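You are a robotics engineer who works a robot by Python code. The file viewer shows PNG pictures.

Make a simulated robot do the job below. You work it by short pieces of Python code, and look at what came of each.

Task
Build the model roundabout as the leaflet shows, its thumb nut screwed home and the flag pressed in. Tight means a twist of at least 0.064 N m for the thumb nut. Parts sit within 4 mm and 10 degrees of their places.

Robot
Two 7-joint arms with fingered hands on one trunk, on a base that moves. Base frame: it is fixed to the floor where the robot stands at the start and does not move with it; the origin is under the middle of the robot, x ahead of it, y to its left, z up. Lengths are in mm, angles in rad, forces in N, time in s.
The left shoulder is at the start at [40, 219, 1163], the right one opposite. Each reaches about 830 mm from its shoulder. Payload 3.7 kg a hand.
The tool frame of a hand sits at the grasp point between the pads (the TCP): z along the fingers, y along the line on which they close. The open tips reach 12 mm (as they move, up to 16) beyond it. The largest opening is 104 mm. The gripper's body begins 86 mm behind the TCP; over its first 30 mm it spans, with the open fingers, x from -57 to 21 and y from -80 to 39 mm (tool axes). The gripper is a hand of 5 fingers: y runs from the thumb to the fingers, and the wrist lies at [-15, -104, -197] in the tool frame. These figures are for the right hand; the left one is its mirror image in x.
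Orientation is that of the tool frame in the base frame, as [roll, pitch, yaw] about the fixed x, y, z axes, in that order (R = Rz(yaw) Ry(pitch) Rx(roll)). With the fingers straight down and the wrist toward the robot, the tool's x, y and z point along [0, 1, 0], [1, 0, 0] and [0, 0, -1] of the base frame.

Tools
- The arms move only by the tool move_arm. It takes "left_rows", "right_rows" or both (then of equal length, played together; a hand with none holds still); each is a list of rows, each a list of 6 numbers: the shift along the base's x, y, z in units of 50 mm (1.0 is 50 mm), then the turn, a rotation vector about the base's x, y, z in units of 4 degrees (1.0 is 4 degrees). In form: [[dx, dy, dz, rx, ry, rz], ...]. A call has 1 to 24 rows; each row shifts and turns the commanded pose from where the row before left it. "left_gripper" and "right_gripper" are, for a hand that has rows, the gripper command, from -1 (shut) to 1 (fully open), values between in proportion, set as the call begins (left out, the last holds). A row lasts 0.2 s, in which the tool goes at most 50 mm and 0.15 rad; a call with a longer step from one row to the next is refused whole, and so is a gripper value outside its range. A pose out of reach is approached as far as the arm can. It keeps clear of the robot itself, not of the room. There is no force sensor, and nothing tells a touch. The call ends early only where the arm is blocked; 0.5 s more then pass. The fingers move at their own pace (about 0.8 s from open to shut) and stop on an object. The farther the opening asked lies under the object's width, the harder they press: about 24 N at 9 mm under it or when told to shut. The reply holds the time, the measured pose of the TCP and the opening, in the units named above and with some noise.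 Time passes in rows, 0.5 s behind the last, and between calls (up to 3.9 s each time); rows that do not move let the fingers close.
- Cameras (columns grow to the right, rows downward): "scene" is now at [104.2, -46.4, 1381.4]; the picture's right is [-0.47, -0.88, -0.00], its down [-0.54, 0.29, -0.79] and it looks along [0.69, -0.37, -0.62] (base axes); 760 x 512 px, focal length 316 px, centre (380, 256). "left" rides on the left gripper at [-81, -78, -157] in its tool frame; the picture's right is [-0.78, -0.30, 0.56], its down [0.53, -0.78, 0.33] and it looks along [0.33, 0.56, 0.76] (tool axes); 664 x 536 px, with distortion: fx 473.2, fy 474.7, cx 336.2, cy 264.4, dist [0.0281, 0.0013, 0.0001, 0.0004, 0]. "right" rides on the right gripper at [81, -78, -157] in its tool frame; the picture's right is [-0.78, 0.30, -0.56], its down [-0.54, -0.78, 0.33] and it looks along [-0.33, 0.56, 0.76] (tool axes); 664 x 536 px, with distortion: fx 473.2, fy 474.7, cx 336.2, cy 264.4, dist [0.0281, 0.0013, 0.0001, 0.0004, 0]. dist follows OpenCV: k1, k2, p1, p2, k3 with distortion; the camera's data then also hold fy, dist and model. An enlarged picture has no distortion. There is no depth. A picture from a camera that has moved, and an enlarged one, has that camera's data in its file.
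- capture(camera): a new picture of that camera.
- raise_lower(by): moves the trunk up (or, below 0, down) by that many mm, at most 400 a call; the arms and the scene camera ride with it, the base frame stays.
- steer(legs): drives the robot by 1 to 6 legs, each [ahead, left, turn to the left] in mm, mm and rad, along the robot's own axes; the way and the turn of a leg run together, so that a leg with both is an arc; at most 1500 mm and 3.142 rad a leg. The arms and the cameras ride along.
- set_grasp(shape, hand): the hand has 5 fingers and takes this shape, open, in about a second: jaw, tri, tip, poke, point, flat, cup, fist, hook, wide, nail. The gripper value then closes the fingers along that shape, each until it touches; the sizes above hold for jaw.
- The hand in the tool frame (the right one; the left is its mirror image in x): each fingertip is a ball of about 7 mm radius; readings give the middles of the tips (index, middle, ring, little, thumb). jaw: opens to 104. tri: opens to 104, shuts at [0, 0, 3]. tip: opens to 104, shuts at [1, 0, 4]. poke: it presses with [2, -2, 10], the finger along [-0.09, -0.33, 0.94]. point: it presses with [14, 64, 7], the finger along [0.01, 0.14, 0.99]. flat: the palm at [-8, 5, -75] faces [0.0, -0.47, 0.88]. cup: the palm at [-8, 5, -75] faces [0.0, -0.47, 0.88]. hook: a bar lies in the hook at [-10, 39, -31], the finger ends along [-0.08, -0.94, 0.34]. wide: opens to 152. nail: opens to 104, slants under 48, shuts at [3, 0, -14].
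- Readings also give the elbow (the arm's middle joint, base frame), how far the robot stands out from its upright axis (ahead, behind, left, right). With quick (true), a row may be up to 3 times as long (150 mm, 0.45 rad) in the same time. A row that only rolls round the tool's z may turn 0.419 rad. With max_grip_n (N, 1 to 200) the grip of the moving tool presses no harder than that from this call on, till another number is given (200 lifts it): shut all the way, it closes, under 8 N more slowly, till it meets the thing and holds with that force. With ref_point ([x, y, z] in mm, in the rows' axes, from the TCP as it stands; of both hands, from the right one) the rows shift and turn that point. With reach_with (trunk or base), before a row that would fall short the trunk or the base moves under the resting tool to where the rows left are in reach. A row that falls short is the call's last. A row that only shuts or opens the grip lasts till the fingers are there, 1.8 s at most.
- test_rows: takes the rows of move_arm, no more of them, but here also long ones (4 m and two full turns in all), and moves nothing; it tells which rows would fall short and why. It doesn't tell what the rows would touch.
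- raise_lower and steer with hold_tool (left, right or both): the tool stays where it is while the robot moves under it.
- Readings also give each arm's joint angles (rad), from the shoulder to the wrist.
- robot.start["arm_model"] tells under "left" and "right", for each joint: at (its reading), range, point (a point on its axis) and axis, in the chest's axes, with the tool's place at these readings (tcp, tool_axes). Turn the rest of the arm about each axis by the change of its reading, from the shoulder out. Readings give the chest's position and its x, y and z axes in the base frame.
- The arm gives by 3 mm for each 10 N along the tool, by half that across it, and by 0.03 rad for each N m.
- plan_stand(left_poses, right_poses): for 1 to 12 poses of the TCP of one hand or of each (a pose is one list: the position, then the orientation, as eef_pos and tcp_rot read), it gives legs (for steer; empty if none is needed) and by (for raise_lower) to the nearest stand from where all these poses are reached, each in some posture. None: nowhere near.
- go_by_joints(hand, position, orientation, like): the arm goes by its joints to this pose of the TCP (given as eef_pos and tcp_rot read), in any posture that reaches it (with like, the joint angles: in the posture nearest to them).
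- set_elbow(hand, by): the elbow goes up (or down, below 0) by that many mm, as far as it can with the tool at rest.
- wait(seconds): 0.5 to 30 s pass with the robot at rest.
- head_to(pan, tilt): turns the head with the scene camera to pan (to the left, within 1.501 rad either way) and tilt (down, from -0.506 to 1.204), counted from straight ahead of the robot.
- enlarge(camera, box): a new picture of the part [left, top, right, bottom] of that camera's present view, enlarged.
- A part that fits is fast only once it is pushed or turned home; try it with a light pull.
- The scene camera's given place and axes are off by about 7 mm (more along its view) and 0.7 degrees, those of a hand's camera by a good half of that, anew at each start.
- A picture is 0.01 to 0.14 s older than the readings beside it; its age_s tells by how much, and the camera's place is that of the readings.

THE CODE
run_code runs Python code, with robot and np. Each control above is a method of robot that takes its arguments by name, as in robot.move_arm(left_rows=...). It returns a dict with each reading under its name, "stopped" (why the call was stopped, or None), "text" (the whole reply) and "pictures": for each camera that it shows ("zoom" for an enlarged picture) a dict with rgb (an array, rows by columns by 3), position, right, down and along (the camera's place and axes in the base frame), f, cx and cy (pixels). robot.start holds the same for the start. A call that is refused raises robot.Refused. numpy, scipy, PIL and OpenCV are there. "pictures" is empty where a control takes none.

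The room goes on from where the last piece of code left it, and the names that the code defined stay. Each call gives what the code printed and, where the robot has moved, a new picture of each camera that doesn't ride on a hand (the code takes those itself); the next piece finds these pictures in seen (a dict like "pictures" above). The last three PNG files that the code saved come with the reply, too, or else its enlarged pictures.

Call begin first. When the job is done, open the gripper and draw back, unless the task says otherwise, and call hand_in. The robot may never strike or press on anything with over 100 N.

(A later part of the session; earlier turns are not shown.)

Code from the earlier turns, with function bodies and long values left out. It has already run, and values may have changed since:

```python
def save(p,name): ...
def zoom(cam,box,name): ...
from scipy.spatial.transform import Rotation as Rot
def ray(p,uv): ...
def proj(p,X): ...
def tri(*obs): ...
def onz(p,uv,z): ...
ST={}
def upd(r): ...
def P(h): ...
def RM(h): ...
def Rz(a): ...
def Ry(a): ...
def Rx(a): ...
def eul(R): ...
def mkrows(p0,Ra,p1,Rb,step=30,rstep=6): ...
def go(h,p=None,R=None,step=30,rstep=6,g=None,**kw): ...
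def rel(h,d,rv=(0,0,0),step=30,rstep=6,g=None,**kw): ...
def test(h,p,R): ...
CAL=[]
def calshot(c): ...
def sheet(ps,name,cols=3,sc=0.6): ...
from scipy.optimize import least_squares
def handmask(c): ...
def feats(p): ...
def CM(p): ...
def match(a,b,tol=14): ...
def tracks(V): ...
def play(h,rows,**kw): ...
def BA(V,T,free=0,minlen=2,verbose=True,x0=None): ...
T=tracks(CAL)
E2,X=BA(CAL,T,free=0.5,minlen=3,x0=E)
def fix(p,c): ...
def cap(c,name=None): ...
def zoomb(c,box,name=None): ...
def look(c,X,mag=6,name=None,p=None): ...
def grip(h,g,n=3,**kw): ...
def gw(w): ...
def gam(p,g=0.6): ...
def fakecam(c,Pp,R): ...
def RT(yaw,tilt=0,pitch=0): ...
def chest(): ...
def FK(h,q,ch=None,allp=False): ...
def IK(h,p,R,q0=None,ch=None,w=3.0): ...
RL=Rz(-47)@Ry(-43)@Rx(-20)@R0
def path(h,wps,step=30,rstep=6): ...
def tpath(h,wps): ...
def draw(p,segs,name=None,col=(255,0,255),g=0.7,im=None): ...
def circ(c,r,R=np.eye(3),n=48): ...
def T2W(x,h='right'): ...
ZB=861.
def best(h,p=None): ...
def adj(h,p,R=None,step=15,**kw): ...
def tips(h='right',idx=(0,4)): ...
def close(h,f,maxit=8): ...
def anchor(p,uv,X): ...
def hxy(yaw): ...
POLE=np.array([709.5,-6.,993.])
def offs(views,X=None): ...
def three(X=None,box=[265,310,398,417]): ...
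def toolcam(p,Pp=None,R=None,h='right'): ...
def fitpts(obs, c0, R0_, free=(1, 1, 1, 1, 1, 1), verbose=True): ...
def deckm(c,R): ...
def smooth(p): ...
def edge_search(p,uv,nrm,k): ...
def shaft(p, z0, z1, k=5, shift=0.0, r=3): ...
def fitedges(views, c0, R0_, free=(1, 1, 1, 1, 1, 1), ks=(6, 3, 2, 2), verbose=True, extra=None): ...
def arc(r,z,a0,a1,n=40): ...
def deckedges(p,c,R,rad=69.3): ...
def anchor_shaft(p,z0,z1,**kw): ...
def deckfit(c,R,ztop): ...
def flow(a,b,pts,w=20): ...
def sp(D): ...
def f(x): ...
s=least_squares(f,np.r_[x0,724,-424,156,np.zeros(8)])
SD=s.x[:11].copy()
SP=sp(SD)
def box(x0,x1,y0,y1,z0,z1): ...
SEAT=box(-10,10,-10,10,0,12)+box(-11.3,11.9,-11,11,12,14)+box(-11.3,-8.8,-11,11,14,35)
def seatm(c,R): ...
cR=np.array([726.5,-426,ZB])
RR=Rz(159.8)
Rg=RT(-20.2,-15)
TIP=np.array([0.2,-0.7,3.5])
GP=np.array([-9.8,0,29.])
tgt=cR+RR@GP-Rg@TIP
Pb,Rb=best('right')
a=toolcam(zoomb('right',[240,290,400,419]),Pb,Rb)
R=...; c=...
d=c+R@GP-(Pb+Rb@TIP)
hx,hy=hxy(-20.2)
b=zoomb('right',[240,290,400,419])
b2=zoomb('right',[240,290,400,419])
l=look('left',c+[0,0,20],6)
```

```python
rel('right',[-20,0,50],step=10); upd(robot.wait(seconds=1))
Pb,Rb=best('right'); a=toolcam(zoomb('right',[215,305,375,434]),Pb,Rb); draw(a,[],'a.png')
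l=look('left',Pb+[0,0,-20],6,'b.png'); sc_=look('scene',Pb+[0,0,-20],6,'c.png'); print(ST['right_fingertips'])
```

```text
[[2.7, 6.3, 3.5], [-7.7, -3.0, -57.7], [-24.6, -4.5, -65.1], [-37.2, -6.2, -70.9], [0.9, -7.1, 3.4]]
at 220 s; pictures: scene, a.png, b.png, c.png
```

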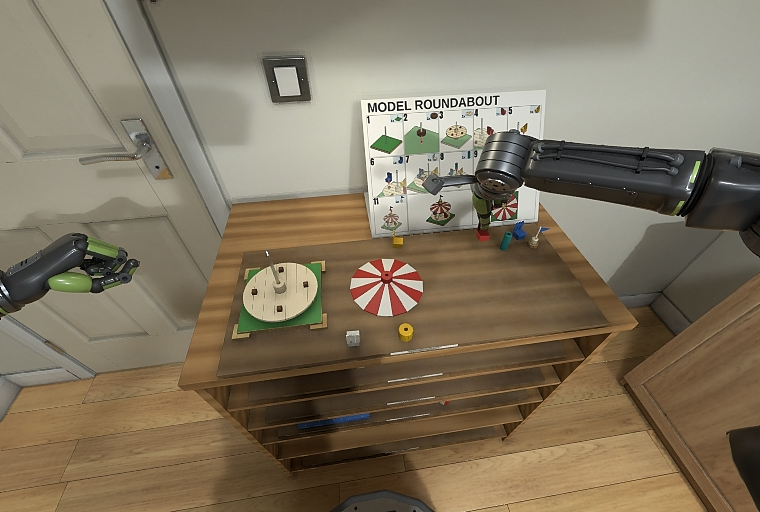

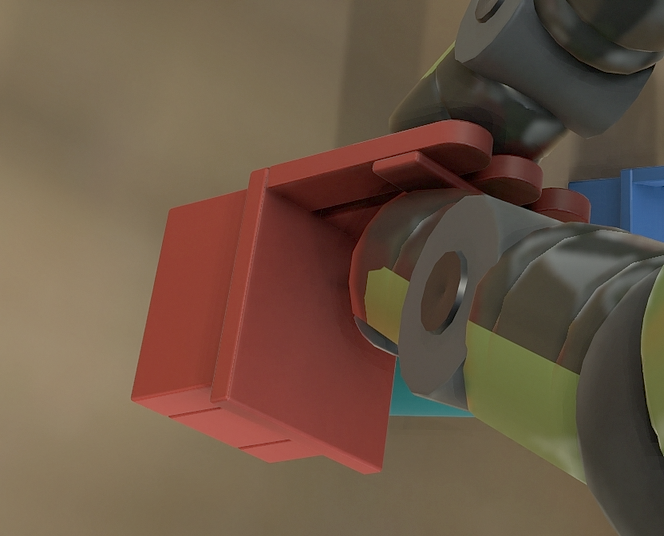

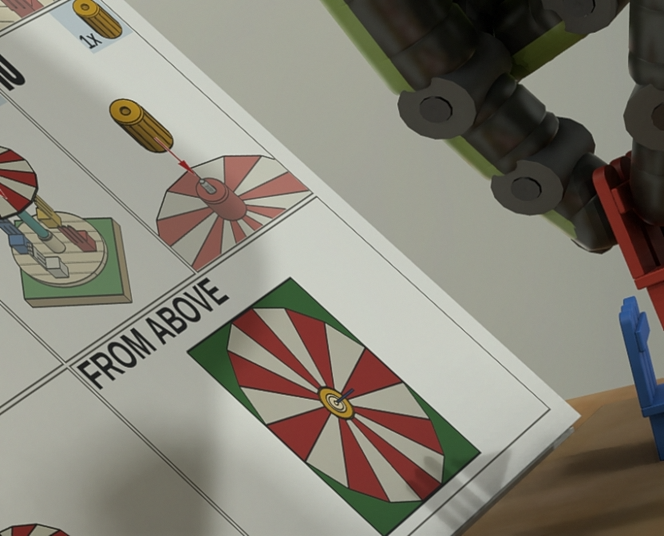

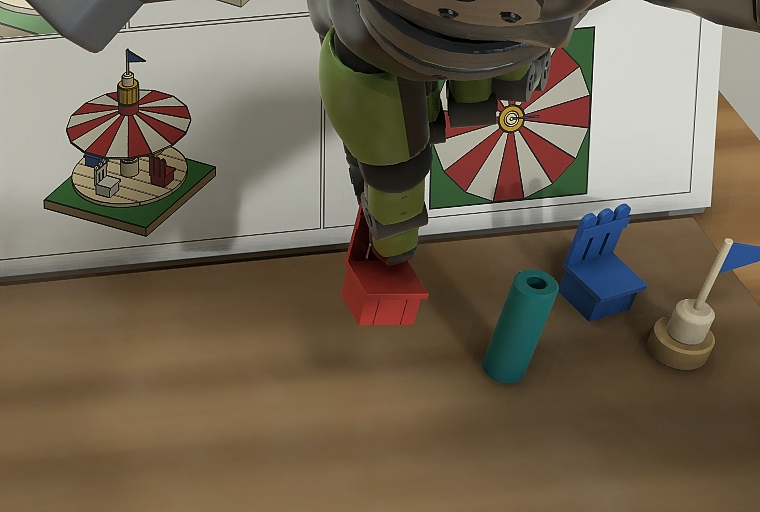

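```python
obs=[(a,SP[k],uv) for k,uv in {'fr-':(169,209),'ff-':(131,401),'ff+':(269,462),'pf-':(229,399),'pf+':(382,470),'j-':(271,189),'pb-':(268,169),'b-':(418,153)}.items()]
c,R=fitpts(obs,Pb+[-10,0,-32],Rz(170))
draw(a,seatm(c,R),'a.png'); 
sc2=anchor(sc_,(362,324),c+R@SP['ff-']); draw(sc2,seatm(c,R),'b.png')
cT,RTs=Rb.T@(c-Pb),Rb.T@R; print(cT)
DY=-6.5
def peg(k,dy=None):  # k: angle of the peg on the deck
    ang=(DY if dy is None else dy)+k; return np.r_[POLE[:2]+48*np.array([np.cos(np.radians(ang)),np.sin(np.radians(ang))]),888.],Rz(ang+90)
cp,Rp=peg(180); Rh=Rp@RTs.T; Ph=cp-Rh@cT
print(cp,Ph,'up in tool',Rh.T@[0,0,1],'hand y dir',np.degrees(np.arctan2(Rh[1,1],Rh[0,1])))
print('pole top in tool',Rh.T@(POLE-Ph),'pole mid',Rh.T@(POLE-[0,0,35]-Ph))
print(IK('right',Ph,Rh,q0=[1.39, 0.2, -1.48, 1.61, 1.26, -0.95, -0.21]))
```

```text
centre [ 701.2 -424.7  916.1] tilt(x,y deg of up) [ 8.2 -6.4] yaw 168.1 res mm [0.2, 0.16, 0.3, 0.22, 0.13, 0.62, 0.24, 0.31]
[  7.9 -14.   30.9]
[661.8  -0.6 888. ] [661.8   8.1 921.8] up in tool [-0.3  0.2 -0.9] hand y dir 75.89240091298387
pole top in tool [-69.1  10.1 -51.6] pole mid [-58.4   4.1 -18.8]
(array([ 1.3,  0.3, -1.4,  1.8,  1. , -0.8, -0. ]), np.float64(0.004628149581537215), np.float64(0.7073053665279545))
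at 220 s; pictures: a.png, b.png
```

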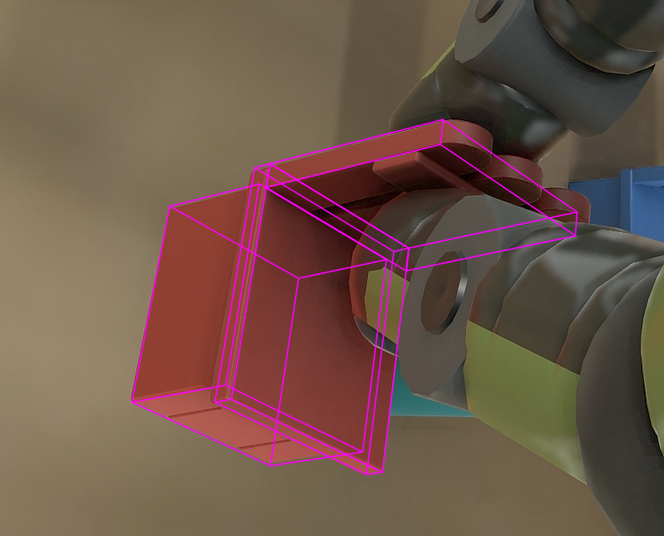

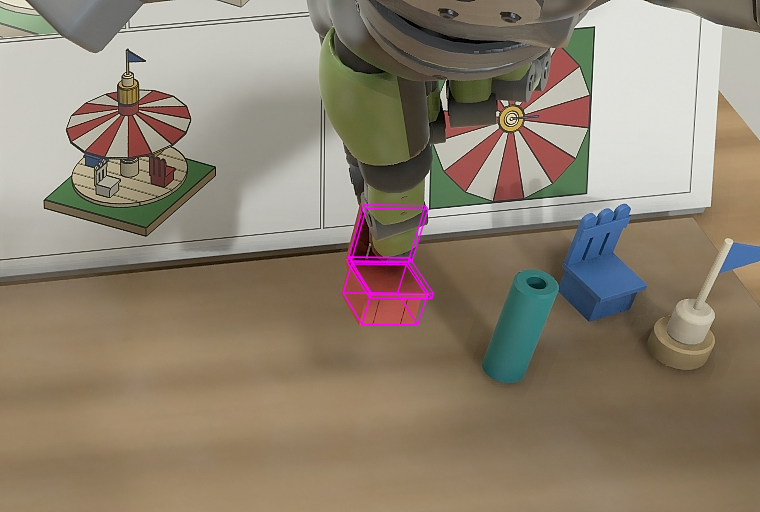

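```python
go('left',[655,190,965],Rz(-4)@RL)
go('right',[640,-300,990],step=20,rstep=3)
go('right',[620,-60,980],Rh,step=20,rstep=3)
go('right',Ph+[0,0,24],Rh,step=10)
upd(robot.wait(seconds=1))
def views(X,box=[215,305,375,434],mags=(6,6)):
    Pb,Rb=best('right'); return look('left',X,mags[0]),toolcam(zoomb('right',box),Pb,Rb),look('scene',X,mags[1]),Pb,Rb
A,B,C,Pb,Rb=views(cp+[0,0,22],box=[170,300,380,470],mags=(5,6))
c,R=Pb+Rb@cT,Rb@RTs; print(c-cp)
def pegm(c,R): return [c+e@R.T for e in box(-4,4,-4,4,0,7.2)]
for p,n in((A,'a.png'),(B,'b.png'),(C,'c.png')): draw(p,seatm(c,R)[:6]+pegm(cp,Rp),n)
```

```text
[ 1.  -0.1 25. ]
at 234 s; pictures: scene, a.png, b.png, c.png
```

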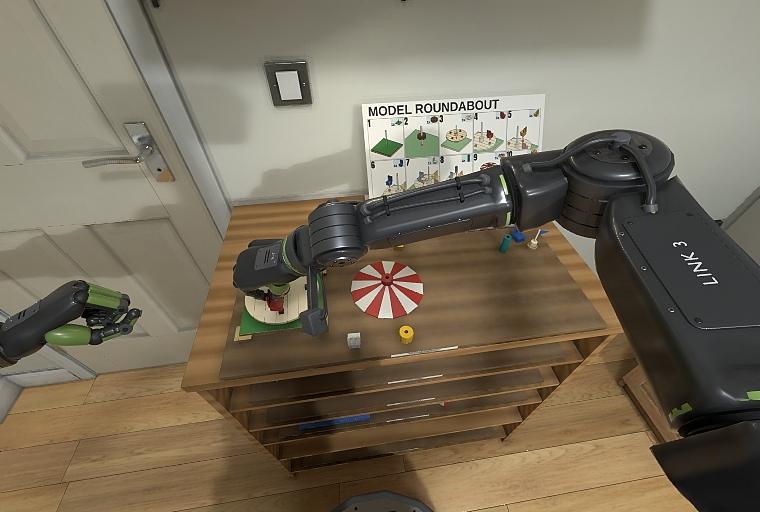

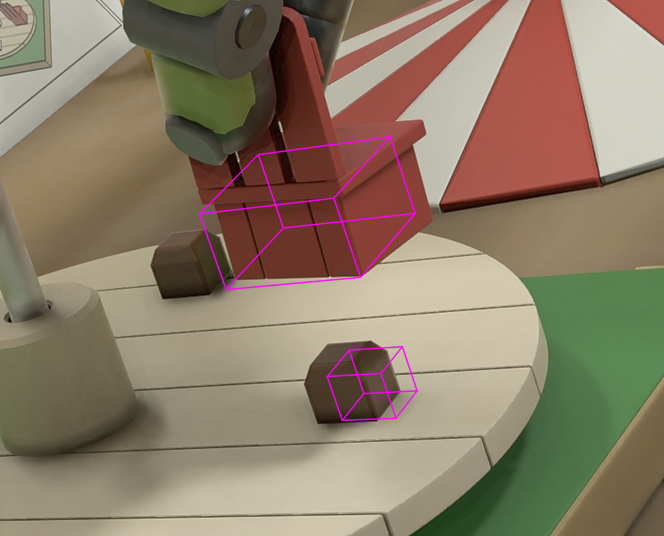

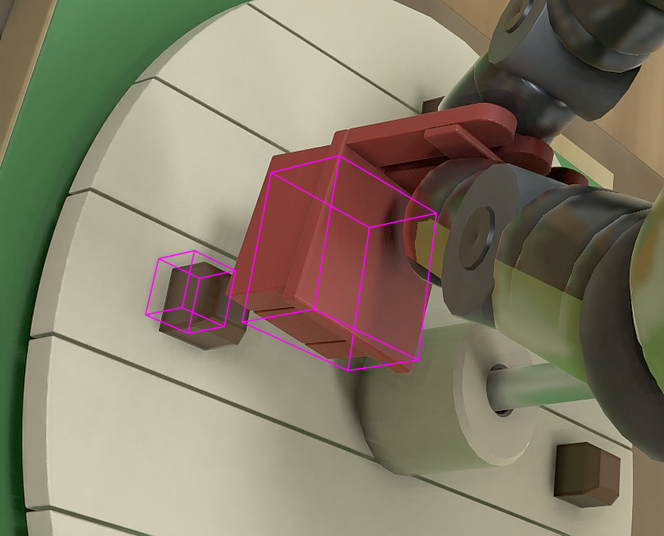

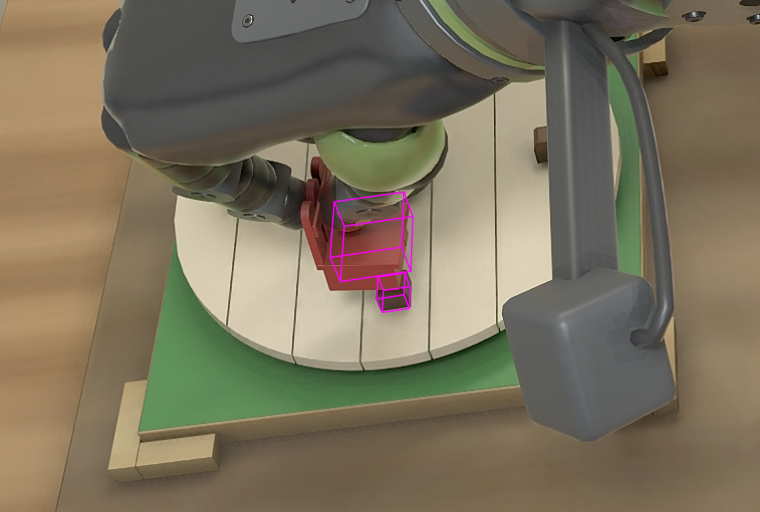

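```python
SP['fr+']=(-9.9,9.9,0); SP['pb+']=(-11,10.9,13.8)
pc=lambda x,y,z=0: cp+Rp@np.array([x,y,z])
A2=anchor(A,(379,420),pc(-4,-4)); B2=anchor(B,(164,303.5),pc(0,-4)); C2=anchor(C,(396.5,309.5),pc(0,-4))
def ob(p,d): return [(p,SP[k],uv) for k,uv in d.items()]
obs=ob(A2,{'fr-':(362,277),'fr+':(231,278),'ff-':(432,221),'pf-':(422,120),'pb-':(339,182)})+ob(B2,{'fr-':(273,155),'ff-':(228,295),'ff+':(345,362),'pf-':(296,294),'pf+':(411,370),'pb-':(347,129),'b-':(455,125)})+ob(C2,{'fr-':(329,290),'pb-':(316,265)})
c,R=fitpts(obs,c,R); print(c-cp)
for p,n in((A2,'a.png'),(B2,'b.png')): draw(p,seatm(c,R)+pegm(cp,Rp),n)
print(ST['right_fingertips'],ST['right_grip_width'])
```

```text
centre [657.8   2.1 914.4] tilt(x,y deg of up) [-2.9 -3.6] yaw -101.9 res mm [0.34, 0.26, 0.24, 0.25, 0.11, 0.32, 0.42, 1.13, 0.67, 0.82, 0.33, 0.23, 0.34, 0.86]
[-4.   2.7 26.4]
[[2.7, 6.3, 3.5], [-7.7, -3.0, -57.7], [-24.6, -4.5, -65.1], [-37.2, -6.2, -70.9], [2.5, -6.8, 2.7]] 0.1
at 234 s; pictures: a.png, b.png
```

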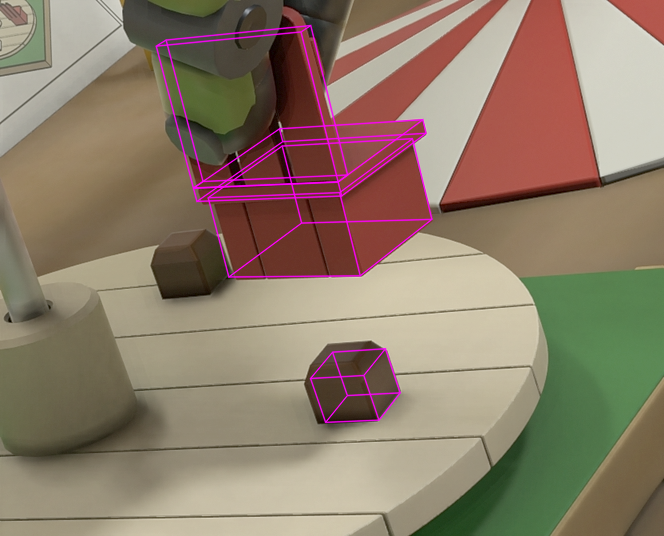

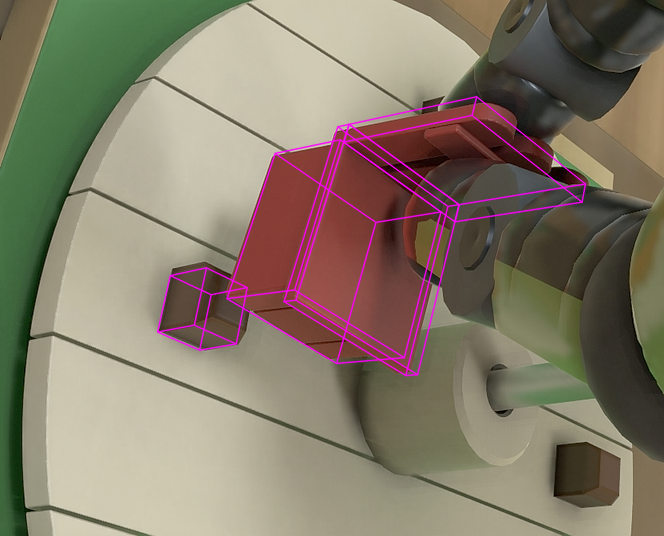

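```python
def visbox(b,v,skip=()):
    x0,x1,y0,y1,z0,z1=b; lo=np.array([x0,y0,z0],float);hi=np.array([x1,y1,z1],float); o=[]
    vis=lambda ax,s:(v[ax]>hi[ax]) if s else (v[ax]<lo[ax])
    for ax in range(3):
        a1,a2=[i for i in range(3) if i!=ax]
        for s1 in(0,1):
            for s2 in(0,1):
                if vis(a1,s1) or vis(a2,s2):
                    if ax!=2 and ('top' in skip) and s2==1: continue
                    if ax!=2 and ('bot' in skip) and s2==0: continue
                    p=lo.copy();q=lo.copy();q[ax]=hi[ax]
                    p[a1]=q[a1]=(lo,hi)[s1][a1];p[a2]=q[a2]=(lo,hi)[s2][a2]; o.append(np.array([p,q]))
    return o
def seatedges(p,c,R):
    v=R.T@(p['position']-c)
    return visbox((-9.95,9.95,-9.95,9.95,0,10.5),v,('top',))+visbox((-11.2,11.9,-11,11,12,13.9),v)
def pegedges(p,c,R):
    v=R.T@(p['position']-c); return visbox((-4.5,4.5,-4.5,4.5,0,6.8),v,('top',))+visbox((-3.4,3.4,-3.4,3.4,7.9,8),v,('bot',))[-8:]*0
def pegm(c,R): return [c+e@R.T for e in box(-4.5,4.5,-4.5,4.5,0,6.8)]
A2=anchor(A,(379,420),pc(-4.5,-4.5)); B2=anchor(B,(164,303.5),pc(0,-4.5))
c,R=fitpts([(A2 if p is obs[0][0] else B2,m,uv) for p,m,uv in obs[:12]],c,R); print(c-cp)
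c,R=fitedges([(p,seatedges(p,c,R)) for p in(A2,B2)],c,R,ks=(4,3,2)); print(c-cp)
def moveobj(c,R,c1,R1,Pb,step=4,h='right'):
    rv=np.degrees(Rot.from_matrix(R1@R.T).as_rotvec())
    return rel(h,np.array(c1)-c,rv,step=step,rstep=2,ref_point=list(c-Pb))
moveobj(c,R,cp+[0,0,12],Rp,Pb); upd(robot.wait(seconds=1))
A,B,C,Pb,Rb=views(cp+[0,0,15],box=[190,305,370,450],mags=(6,6))
c,R=cp+[0,0,12],Rp
for p,n in((A,'a.png'),(B,'b.png')): draw(p,pegm(cp,Rp)[:1],n)
print(ST['right_fingertips'])
```

```text
centre [657.5   2.4 914.2] tilt(x,y deg of up) [-3.  -3.6] yaw -101.7 res mm [0.23, 0.19, 0.18, 0.3, 0.19, 0.34, 0.31, 1.11, 0.56, 0.77, 0.45, 0.38]
[-4.3  2.9 26.2]
centre [657.1   2.5 913.9] tilt [-1.8 -4.1] yaw -101.9 inl 0.73 290
[-4.7  3.1 25.9]
[[2.7, 6.3, 3.5], [-7.7, -3.0, -57.7], [-24.6, -4.5, -65.1], [-37.2, -6.2, -70.9], [2.5, -6.8, 2.7]]
at 237 s; pictures: scene, a.png, b.png
```

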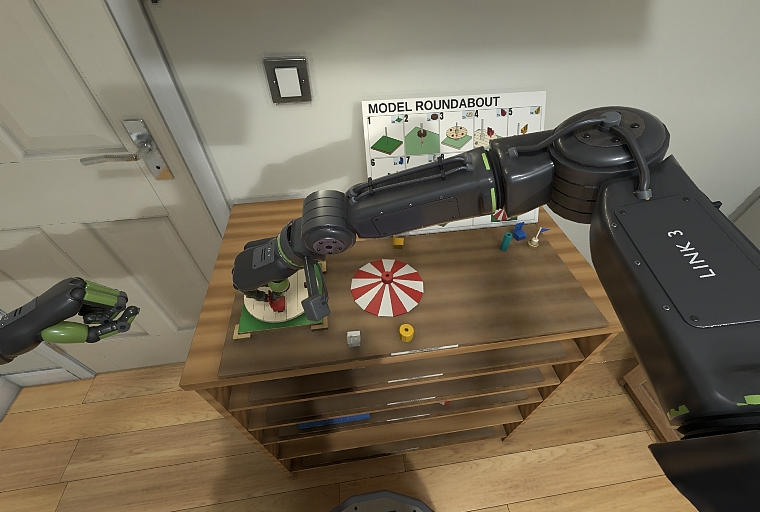

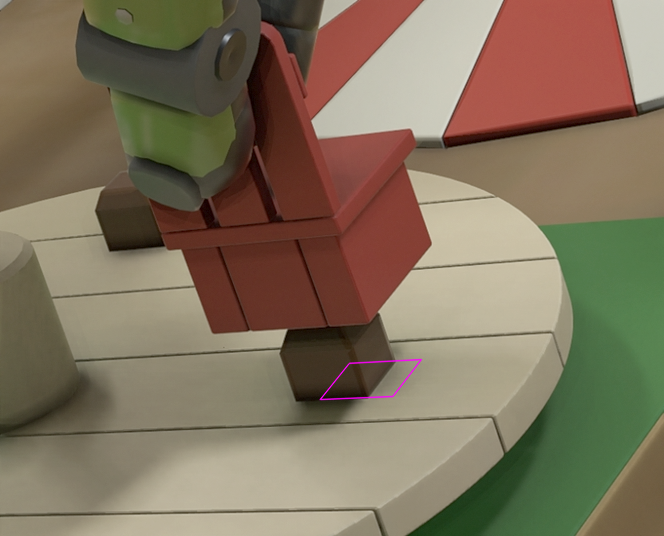

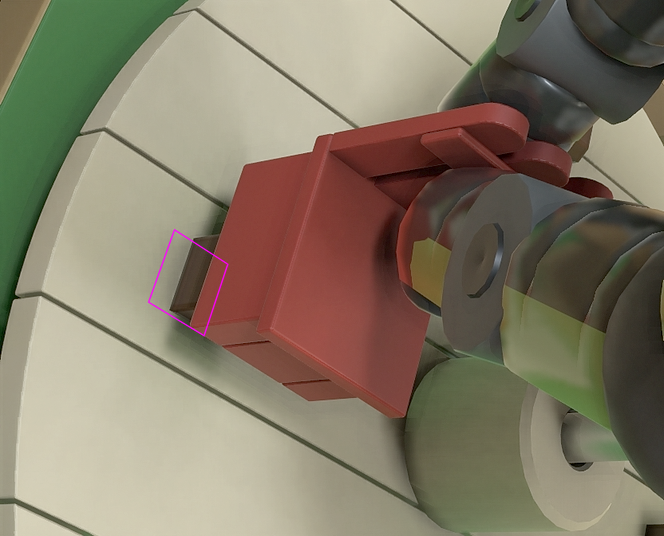

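```python
A2=anchor(A,(368,398),pc(-4.5,-4.5)); B2=anchor(B,(182.5,274),pc(0,-4.5))
obs=ob(A2,{'fr-':(365,323),'fr+':(213,333),'ff-':(431,244),'pf-':(411,129),'pb-':(337,218)})+ob(B2,{'fr-':(245,165),'ff-':(190,326),'ff+':(309,400),'pf-':(271,332),'pf+':(403,417),'pb-':(331,134),'b-':(461,128)})
c,R=fitpts(obs,c,R); print(c-cp)
c,R=fitedges([(p,seatedges(p,c,R)) for p in(A2,B2)],c,R,ks=(4,3,2)); print(c-cp)
for p,n in((A2,'a.png'),(B2,'b.png')): draw(p,[c+e@R.T for e in seatedges(p,c,R)]+pegm(cp,Rp),n)
```

```text
centre [661.2  -0.9 900.3] tilt(x,y deg of up) [0.9 0. ] yaw -96.7 res mm [0.59, 0.35, 0.41, 0.34, 0.21, 0.47, 0.21, 0.58, 0.15, 0.39, 0.38, 0.33]
[-0.7 -0.3 12.3]
centre [661.1  -0.8 900.3] tilt [ 0.6 -0.2] yaw -96.6 inl 0.64 292
[-0.7 -0.2 12.3]
at 237 s; pictures: a.png, b.png
```

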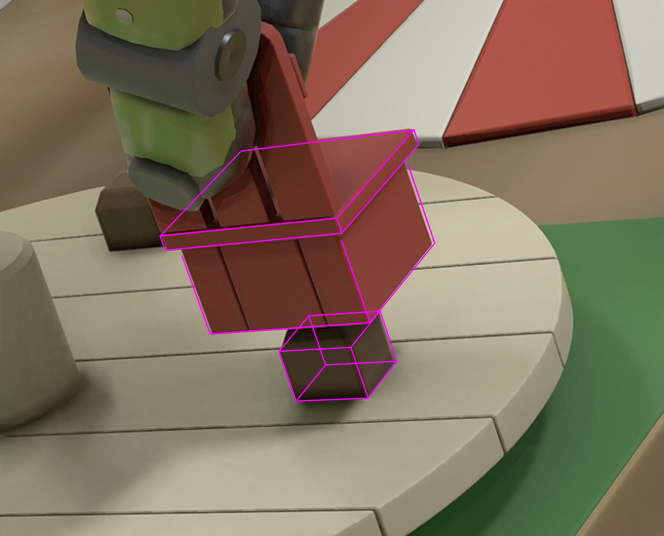

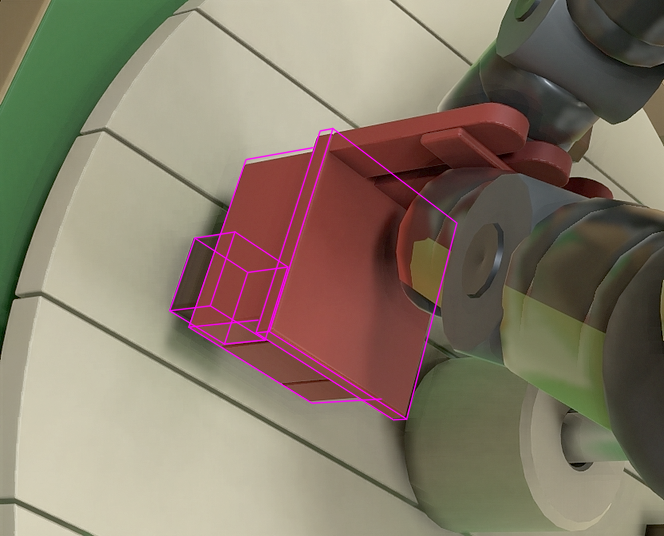

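```python
rel('right',[0.7,0.2,-2],step=2); rel('right',[0,0,-6],step=1.5); upd(robot.wait(seconds=0.5))
B0=B
A,B,C,Pb,Rb=views(cp+[0,0,15],box=[190,305,370,450],mags=(6,6))
print(flow(B0,B,[(271,332),(331,140)],25),ST['right_fingertips'])
sheet([gam(A),gam(B)],'a.png',2,0.9)
```

```text
[(0, 0, 0.98), (0, 0, 0.96)] [[2.7, 6.3, 3.5], [-7.7, -3.0, -57.7], [-24.6, -4.5, -65.1], [-37.2, -6.2, -70.9], [2.5, -6.8, 2.7]]
at 239 s; pictures: scene, a.png
```

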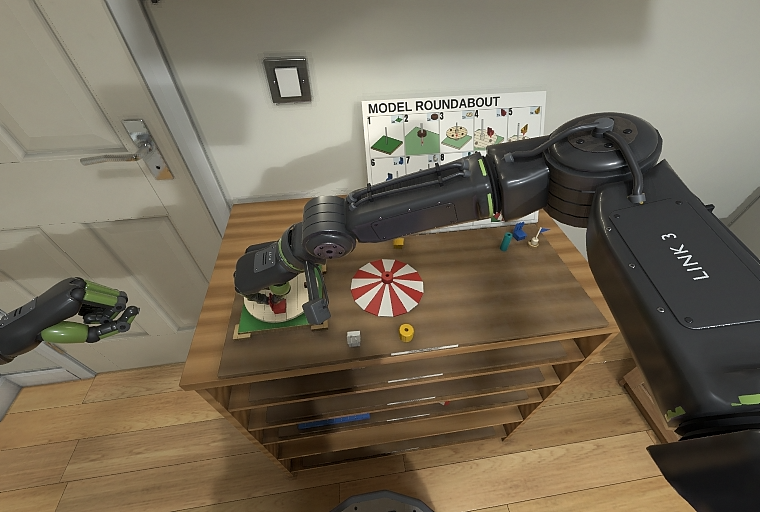

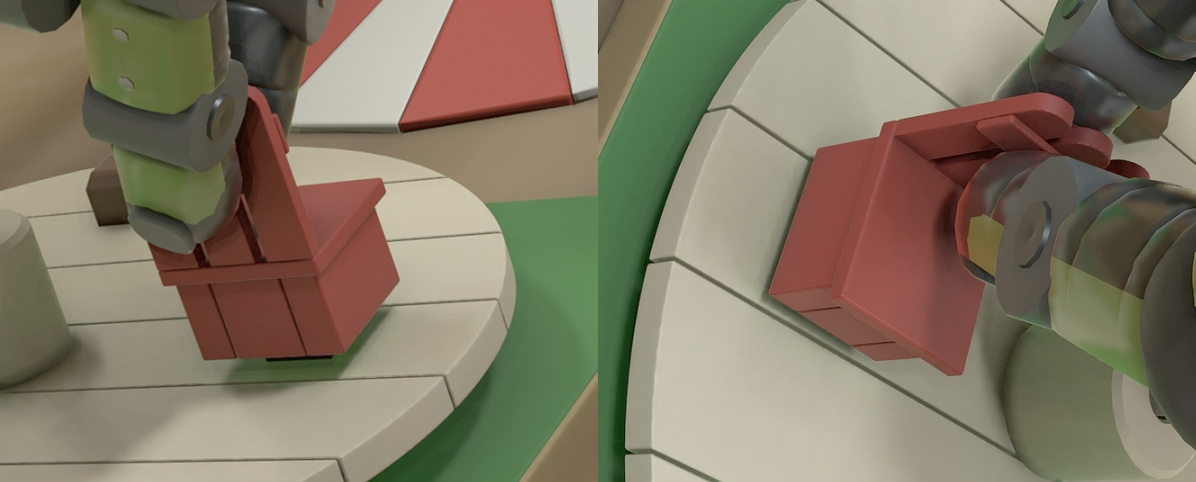

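```python
rel('right',[0,0,-5.8],step=1.5); upd(robot.wait(seconds=0.5))
A,B,C,Pb,Rb=views(cp+[0,0,15],box=[190,305,370,450],mags=(6,6))
print(flow(B0,B,[(271,332),(331,140)],25),ST['right_fingertips'])
sheet([gam(A),gam(B)],'a.png',2,1)
```

```text
[(1, -1, 0.94), (1, -1, 0.94)] [[2.7, 6.3, 3.5], [-7.7, -3.0, -57.7], [-24.6, -4.5, -65.1], [-37.2, -6.2, -70.9], [2.5, -6.8, 2.7]]
at 241 s; pictures: scene, a.png
```

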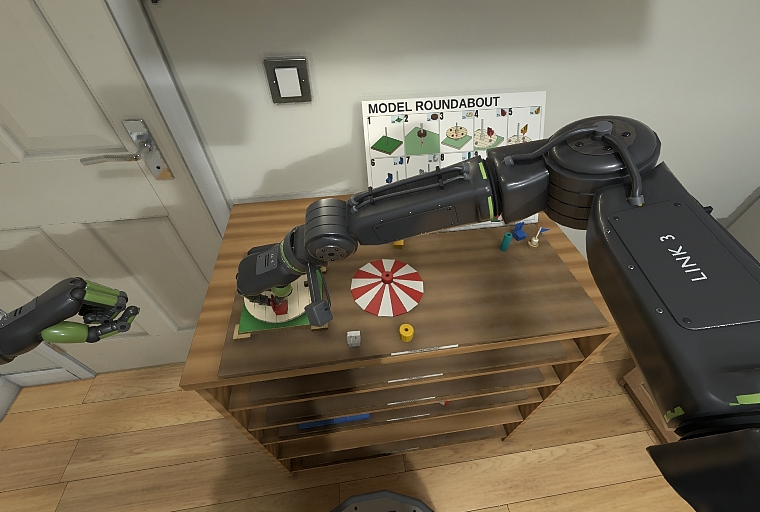

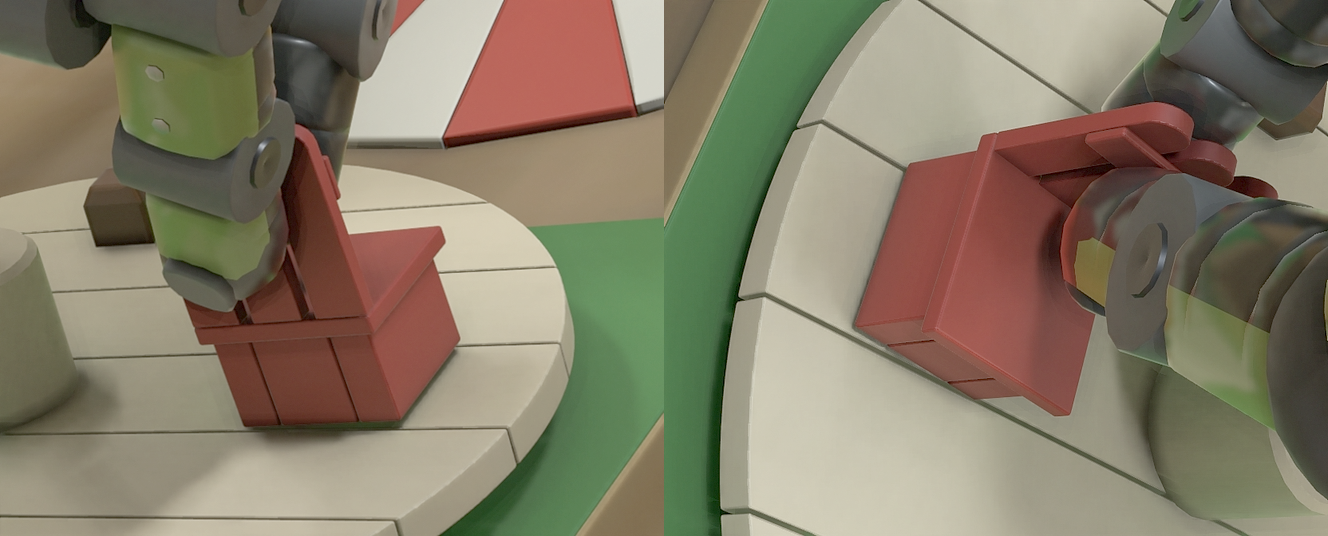

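```python
rel('right',[0,0,-2],step=1); upd(robot.wait(seconds=0.5))
A,B,C,Pb,Rb=views(cp+[0,0,15],box=[190,305,370,450],mags=(6,6))
print(flow(B0,B,[(271,332),(331,140)],25),ST['right_fingertips'])
sheet([gam(A),gam(B)],'a.png',2,1)
```

```text
[(5, 0, 0.92), (4, -1, 0.94)] [[2.7, 6.3, 3.5], [-7.7, -3.0, -57.7], [-24.6, -4.5, -65.1], [-37.2, -6.2, -70.9], [2.5, -6.8, 2.7]]
at 242 s; pictures: scene, a.png
```

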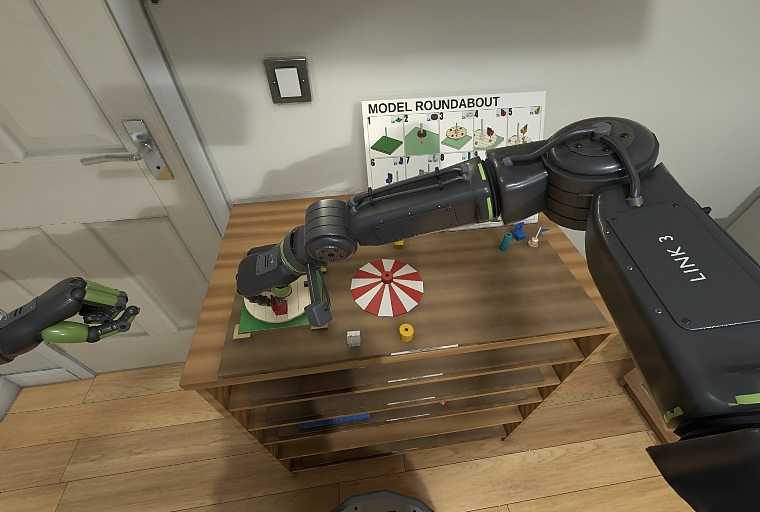

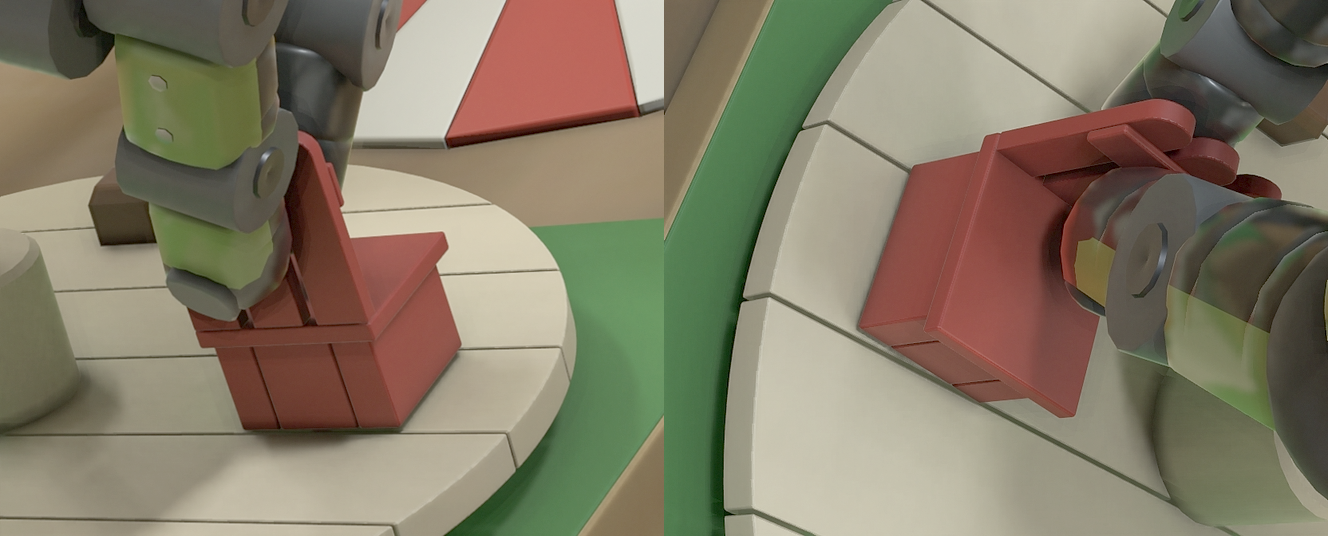

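```python
rel('right',[0,0,-2],step=1); upd(robot.wait(seconds=0.5))
A,B,C,Pb,Rb=views(cp+[0,0,15],box=[190,305,370,450],mags=(6,6))
print(flow(B0,B,[(271,332),(331,140)],25),ST['right_fingertips'])
rel('right',[0,0,7],step=1.5); upd(robot.wait(seconds=0.5))
A3,B3,C,Pb,Rb=views(cp+[0,0,15],box=[190,305,370,450],mags=(6,6))
print(flow(B0,B3,[(271,332),(331,140)],25),ST['right_fingertips'])
sheet([gam(A),gam(A3)],'a.png',2,1)
```

```text
[(16, 7, 0.82), (8, 3, 0.92)] [[2.7, 6.3, 3.5], [-7.7, -3.0, -57.7], [-24.6, -4.5, -65.1], [-37.2, -6.2, -70.9], [2.5, -6.8, 2.7]]
[(2, 2, 0.95), (1, 1, 0.94)] [[2.7, 6.3, 3.5], [-7.7, -3.0, -57.7], [-24.6, -4.5, -65.1], [-37.2, -6.2, -70.9], [2.1, -7.9, 2.9]]
at 245 s; pictures: scene, a.png
```

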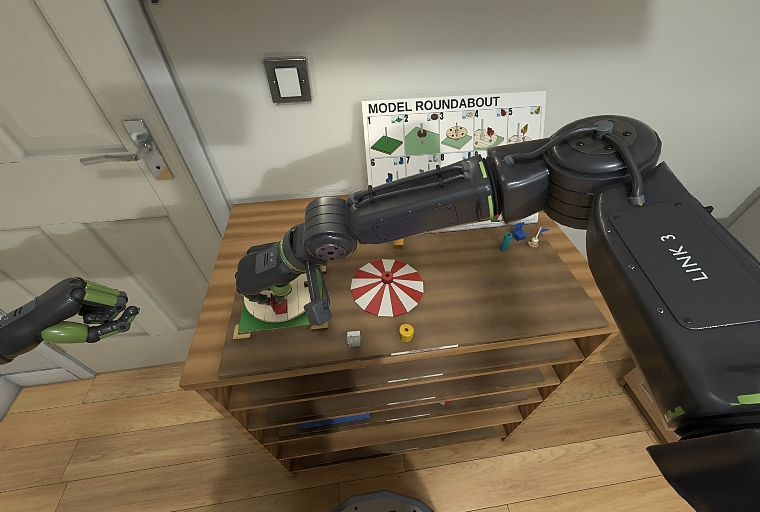

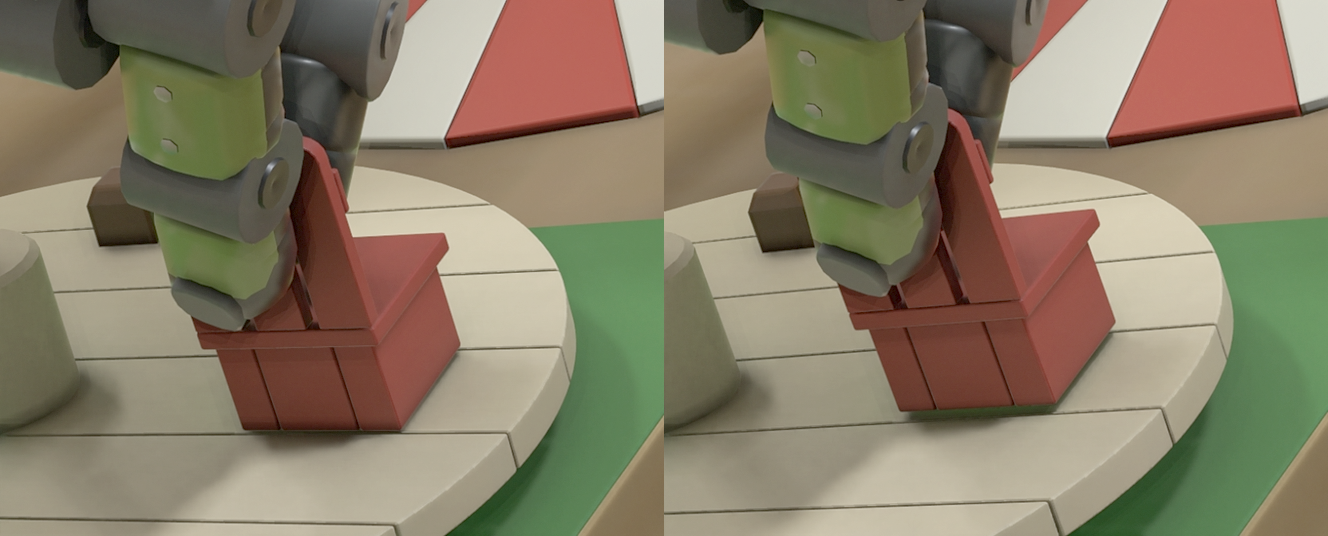

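```python
rel('right',[0,0,-2],step=1)
grip('right',gw(6),max_grip_n=200)
A,B,C,Pb,Rb=views(cp+[0,0,15],box=[190,305,370,450],mags=(6,6))
print(ST['right_fingertips'])
go('left',[640,290,990])
def turn_about(h,X,ang,rstep=2.5):
    Pb,Rb=best(h); n=int(np.ceil(abs(ang)/rstep)); rows=[]; p=Pb
    for i in range(n):
        q=X+Rz(ang*(i+1)/n)@(Pb-X); rows.append(list(np.r_[(q-p)/50,0,0,ang/n/4])); p=q
    return rows
rows=turn_about('right',POLE,-70)
print(robot.test_rows(right_rows=rows[:24])['text'][:100])
play('right',rows[:8]); upd(robot.wait(seconds=0.5))
B2=zoomb('right',[190,305,370,450])
sheet([gam(A),gam(B),gam(B2)],'a.png',3,0.7)
```

```text
[[1.3, 9.9, 4.1], [-6.8, -3.8, -47.6], [-25.0, -5.9, -59.5], [-36.3, -6.8, -63.9], [0.6, -11.1, 4.1]]
every row is in reach
right fingertips at the last pose, as now bent (base frame): [[709.0, 41.0, 91
at 251 s; pictures: scene, a.png
```

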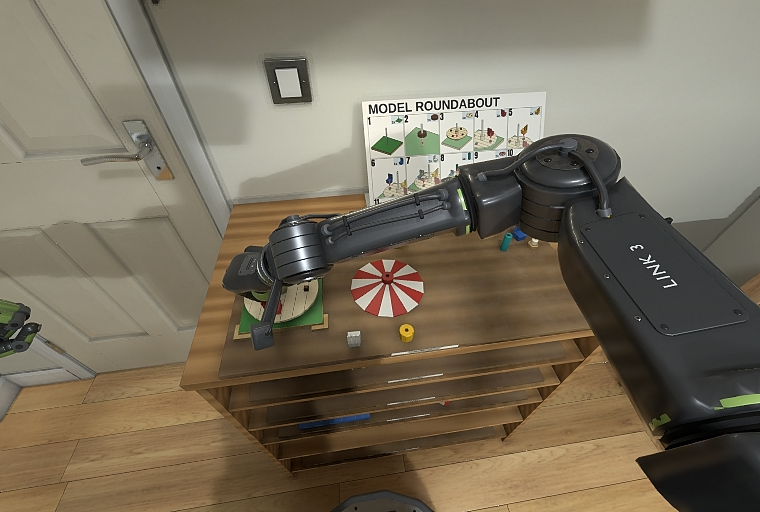

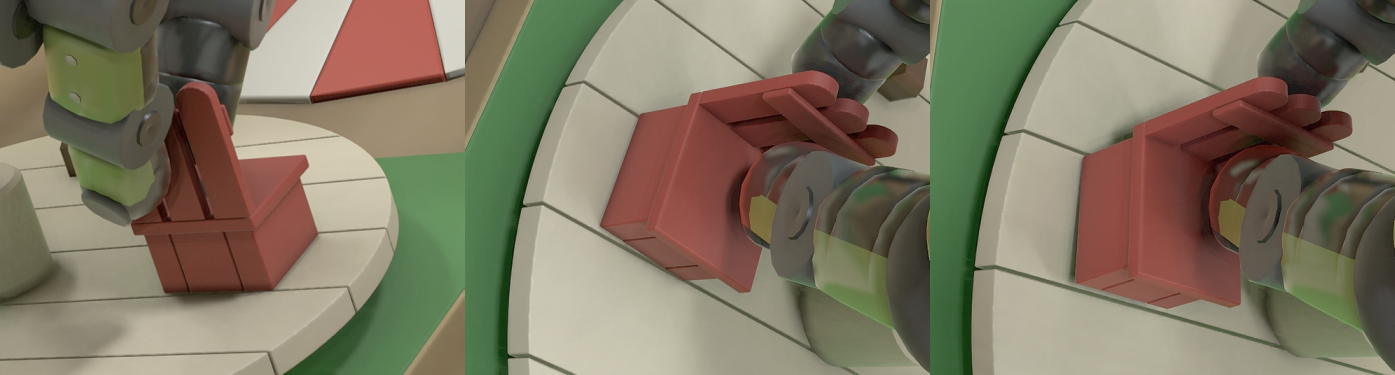

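```python
play('right',rows[8:]); upd(robot.wait(seconds=0.5))
B2=zoomb('right',[190,305,370,450]); print(ST['right_joint angles'])
grip('right',gw(16))
rel('right',[0,0,25],step=6)
rel('right',[-50,0,50],step=15)
go('right',[600,-150,1010],RT(40,0))
go('right',[700,-260,1000],RT(75,-10))
go('left',[655,190,965])
upd(robot.wait(seconds=0.5))
A=look('left',POLE+[-20,0,-95],2.2,'a.png'); C=look('scene',POLE+[0,0,-90],6,'b.png'); cap('right','c.png');
```

```text
[1.417, -0.204, -1.618, 1.339, 0.644, -1.518, 1.162]
at 267 s; pictures: scene, a.png, b.png, c.png
```

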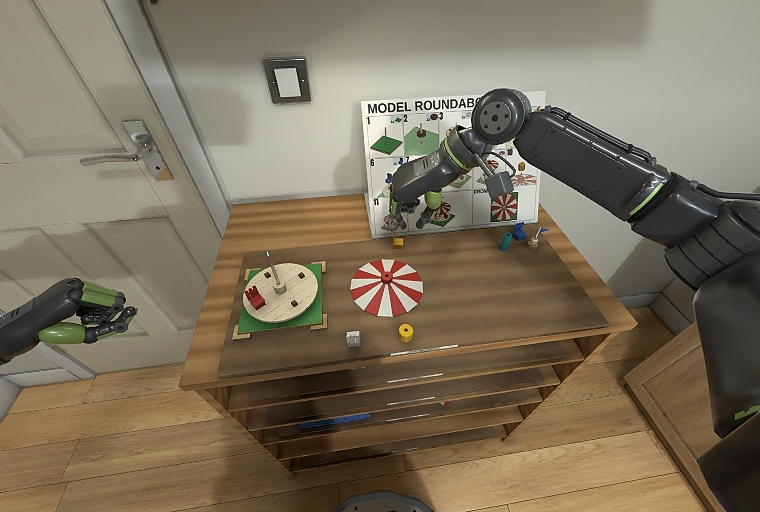

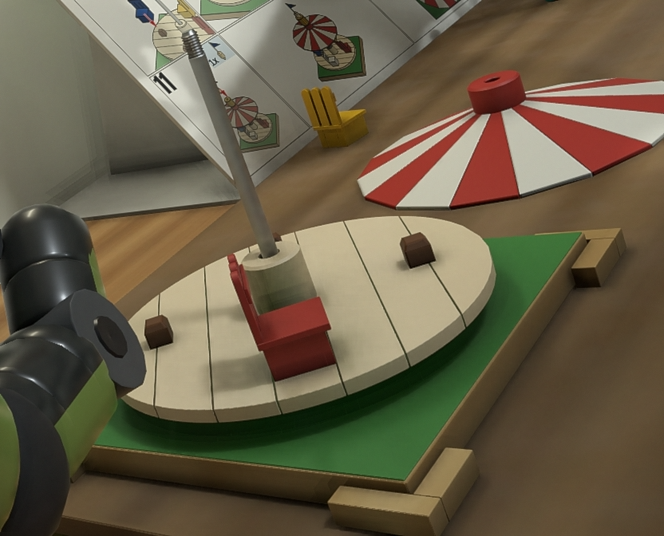

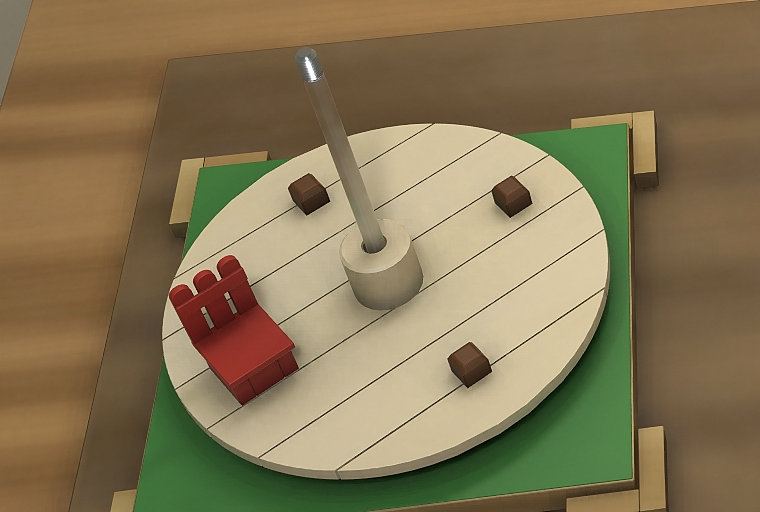

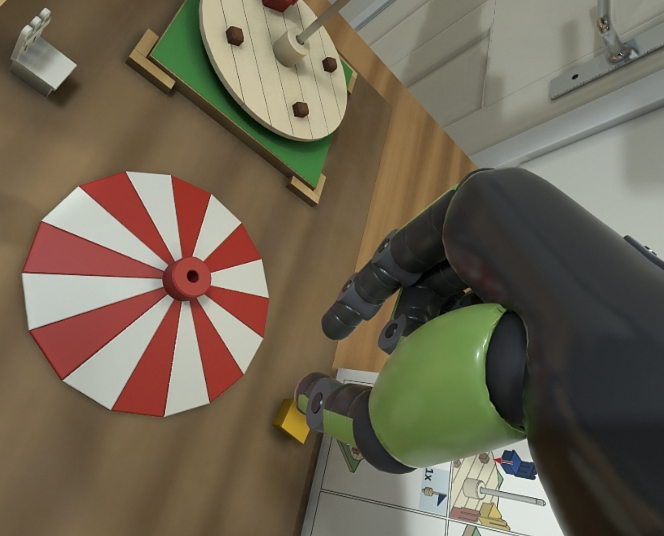

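```python
def deckang(C,uvs):
    X=np.array([onz(C,uv,896) for uv in uvs]); 
    s=least_squares(lambda x:np.linalg.norm(X[:,:2]-x,axis=1)-47.7,POLE[:2]); print('centre',s.x,[round(np.degrees(np.arctan2(*(x[:2]-s.x)[::-1])),1) for x in X])
deckang(C,[(470,356),(512,189),(308,187)])
_,XX=BA(CAL,T,minlen=4,x0=E2,verbose=False)
Lf=XX[(XX[:,2]>880)&(XX[:,0]>780)&(XX[:,0]<980)&(XX[:,1]<-220)&(XX[:,1]>-620)]
s=least_squares(lambda x:Lf[:,0]-(x[0]+x[1]*(Lf[:,1]+250)+x[2]*(Lf[:,2]-861)),[830,0.15,0.4],loss='cauchy'); LP=s.x; print(np.round(LP,3).tolist(),Lf[:,1].max(),Lf[:,2].max())
go('right',[765,-290,960],RT(76,-15)); upd(robot.wait(seconds=0.5))
Pb,Rb=best('right'); pr=toolcam(cap('right'),Pb,Rb)
a=toolcam(look('right',[790,-263,880],5),Pb,Rb); draw(a,[],'a.png'); l=look('left',[790,-263,880],6,'b.png'); sc_=look('scene',[790,-263,880],6,'c.png')
```

```text
centre [710.1  -6. ] [np.float64(-152.5), np.float64(-62.8), np.float64(27.7)]
[836.455, 0.155, 0.589] -234.52385720840294 1109.0965445430231
at 268 s; pictures: scene, a.png, b.png, c.png
```

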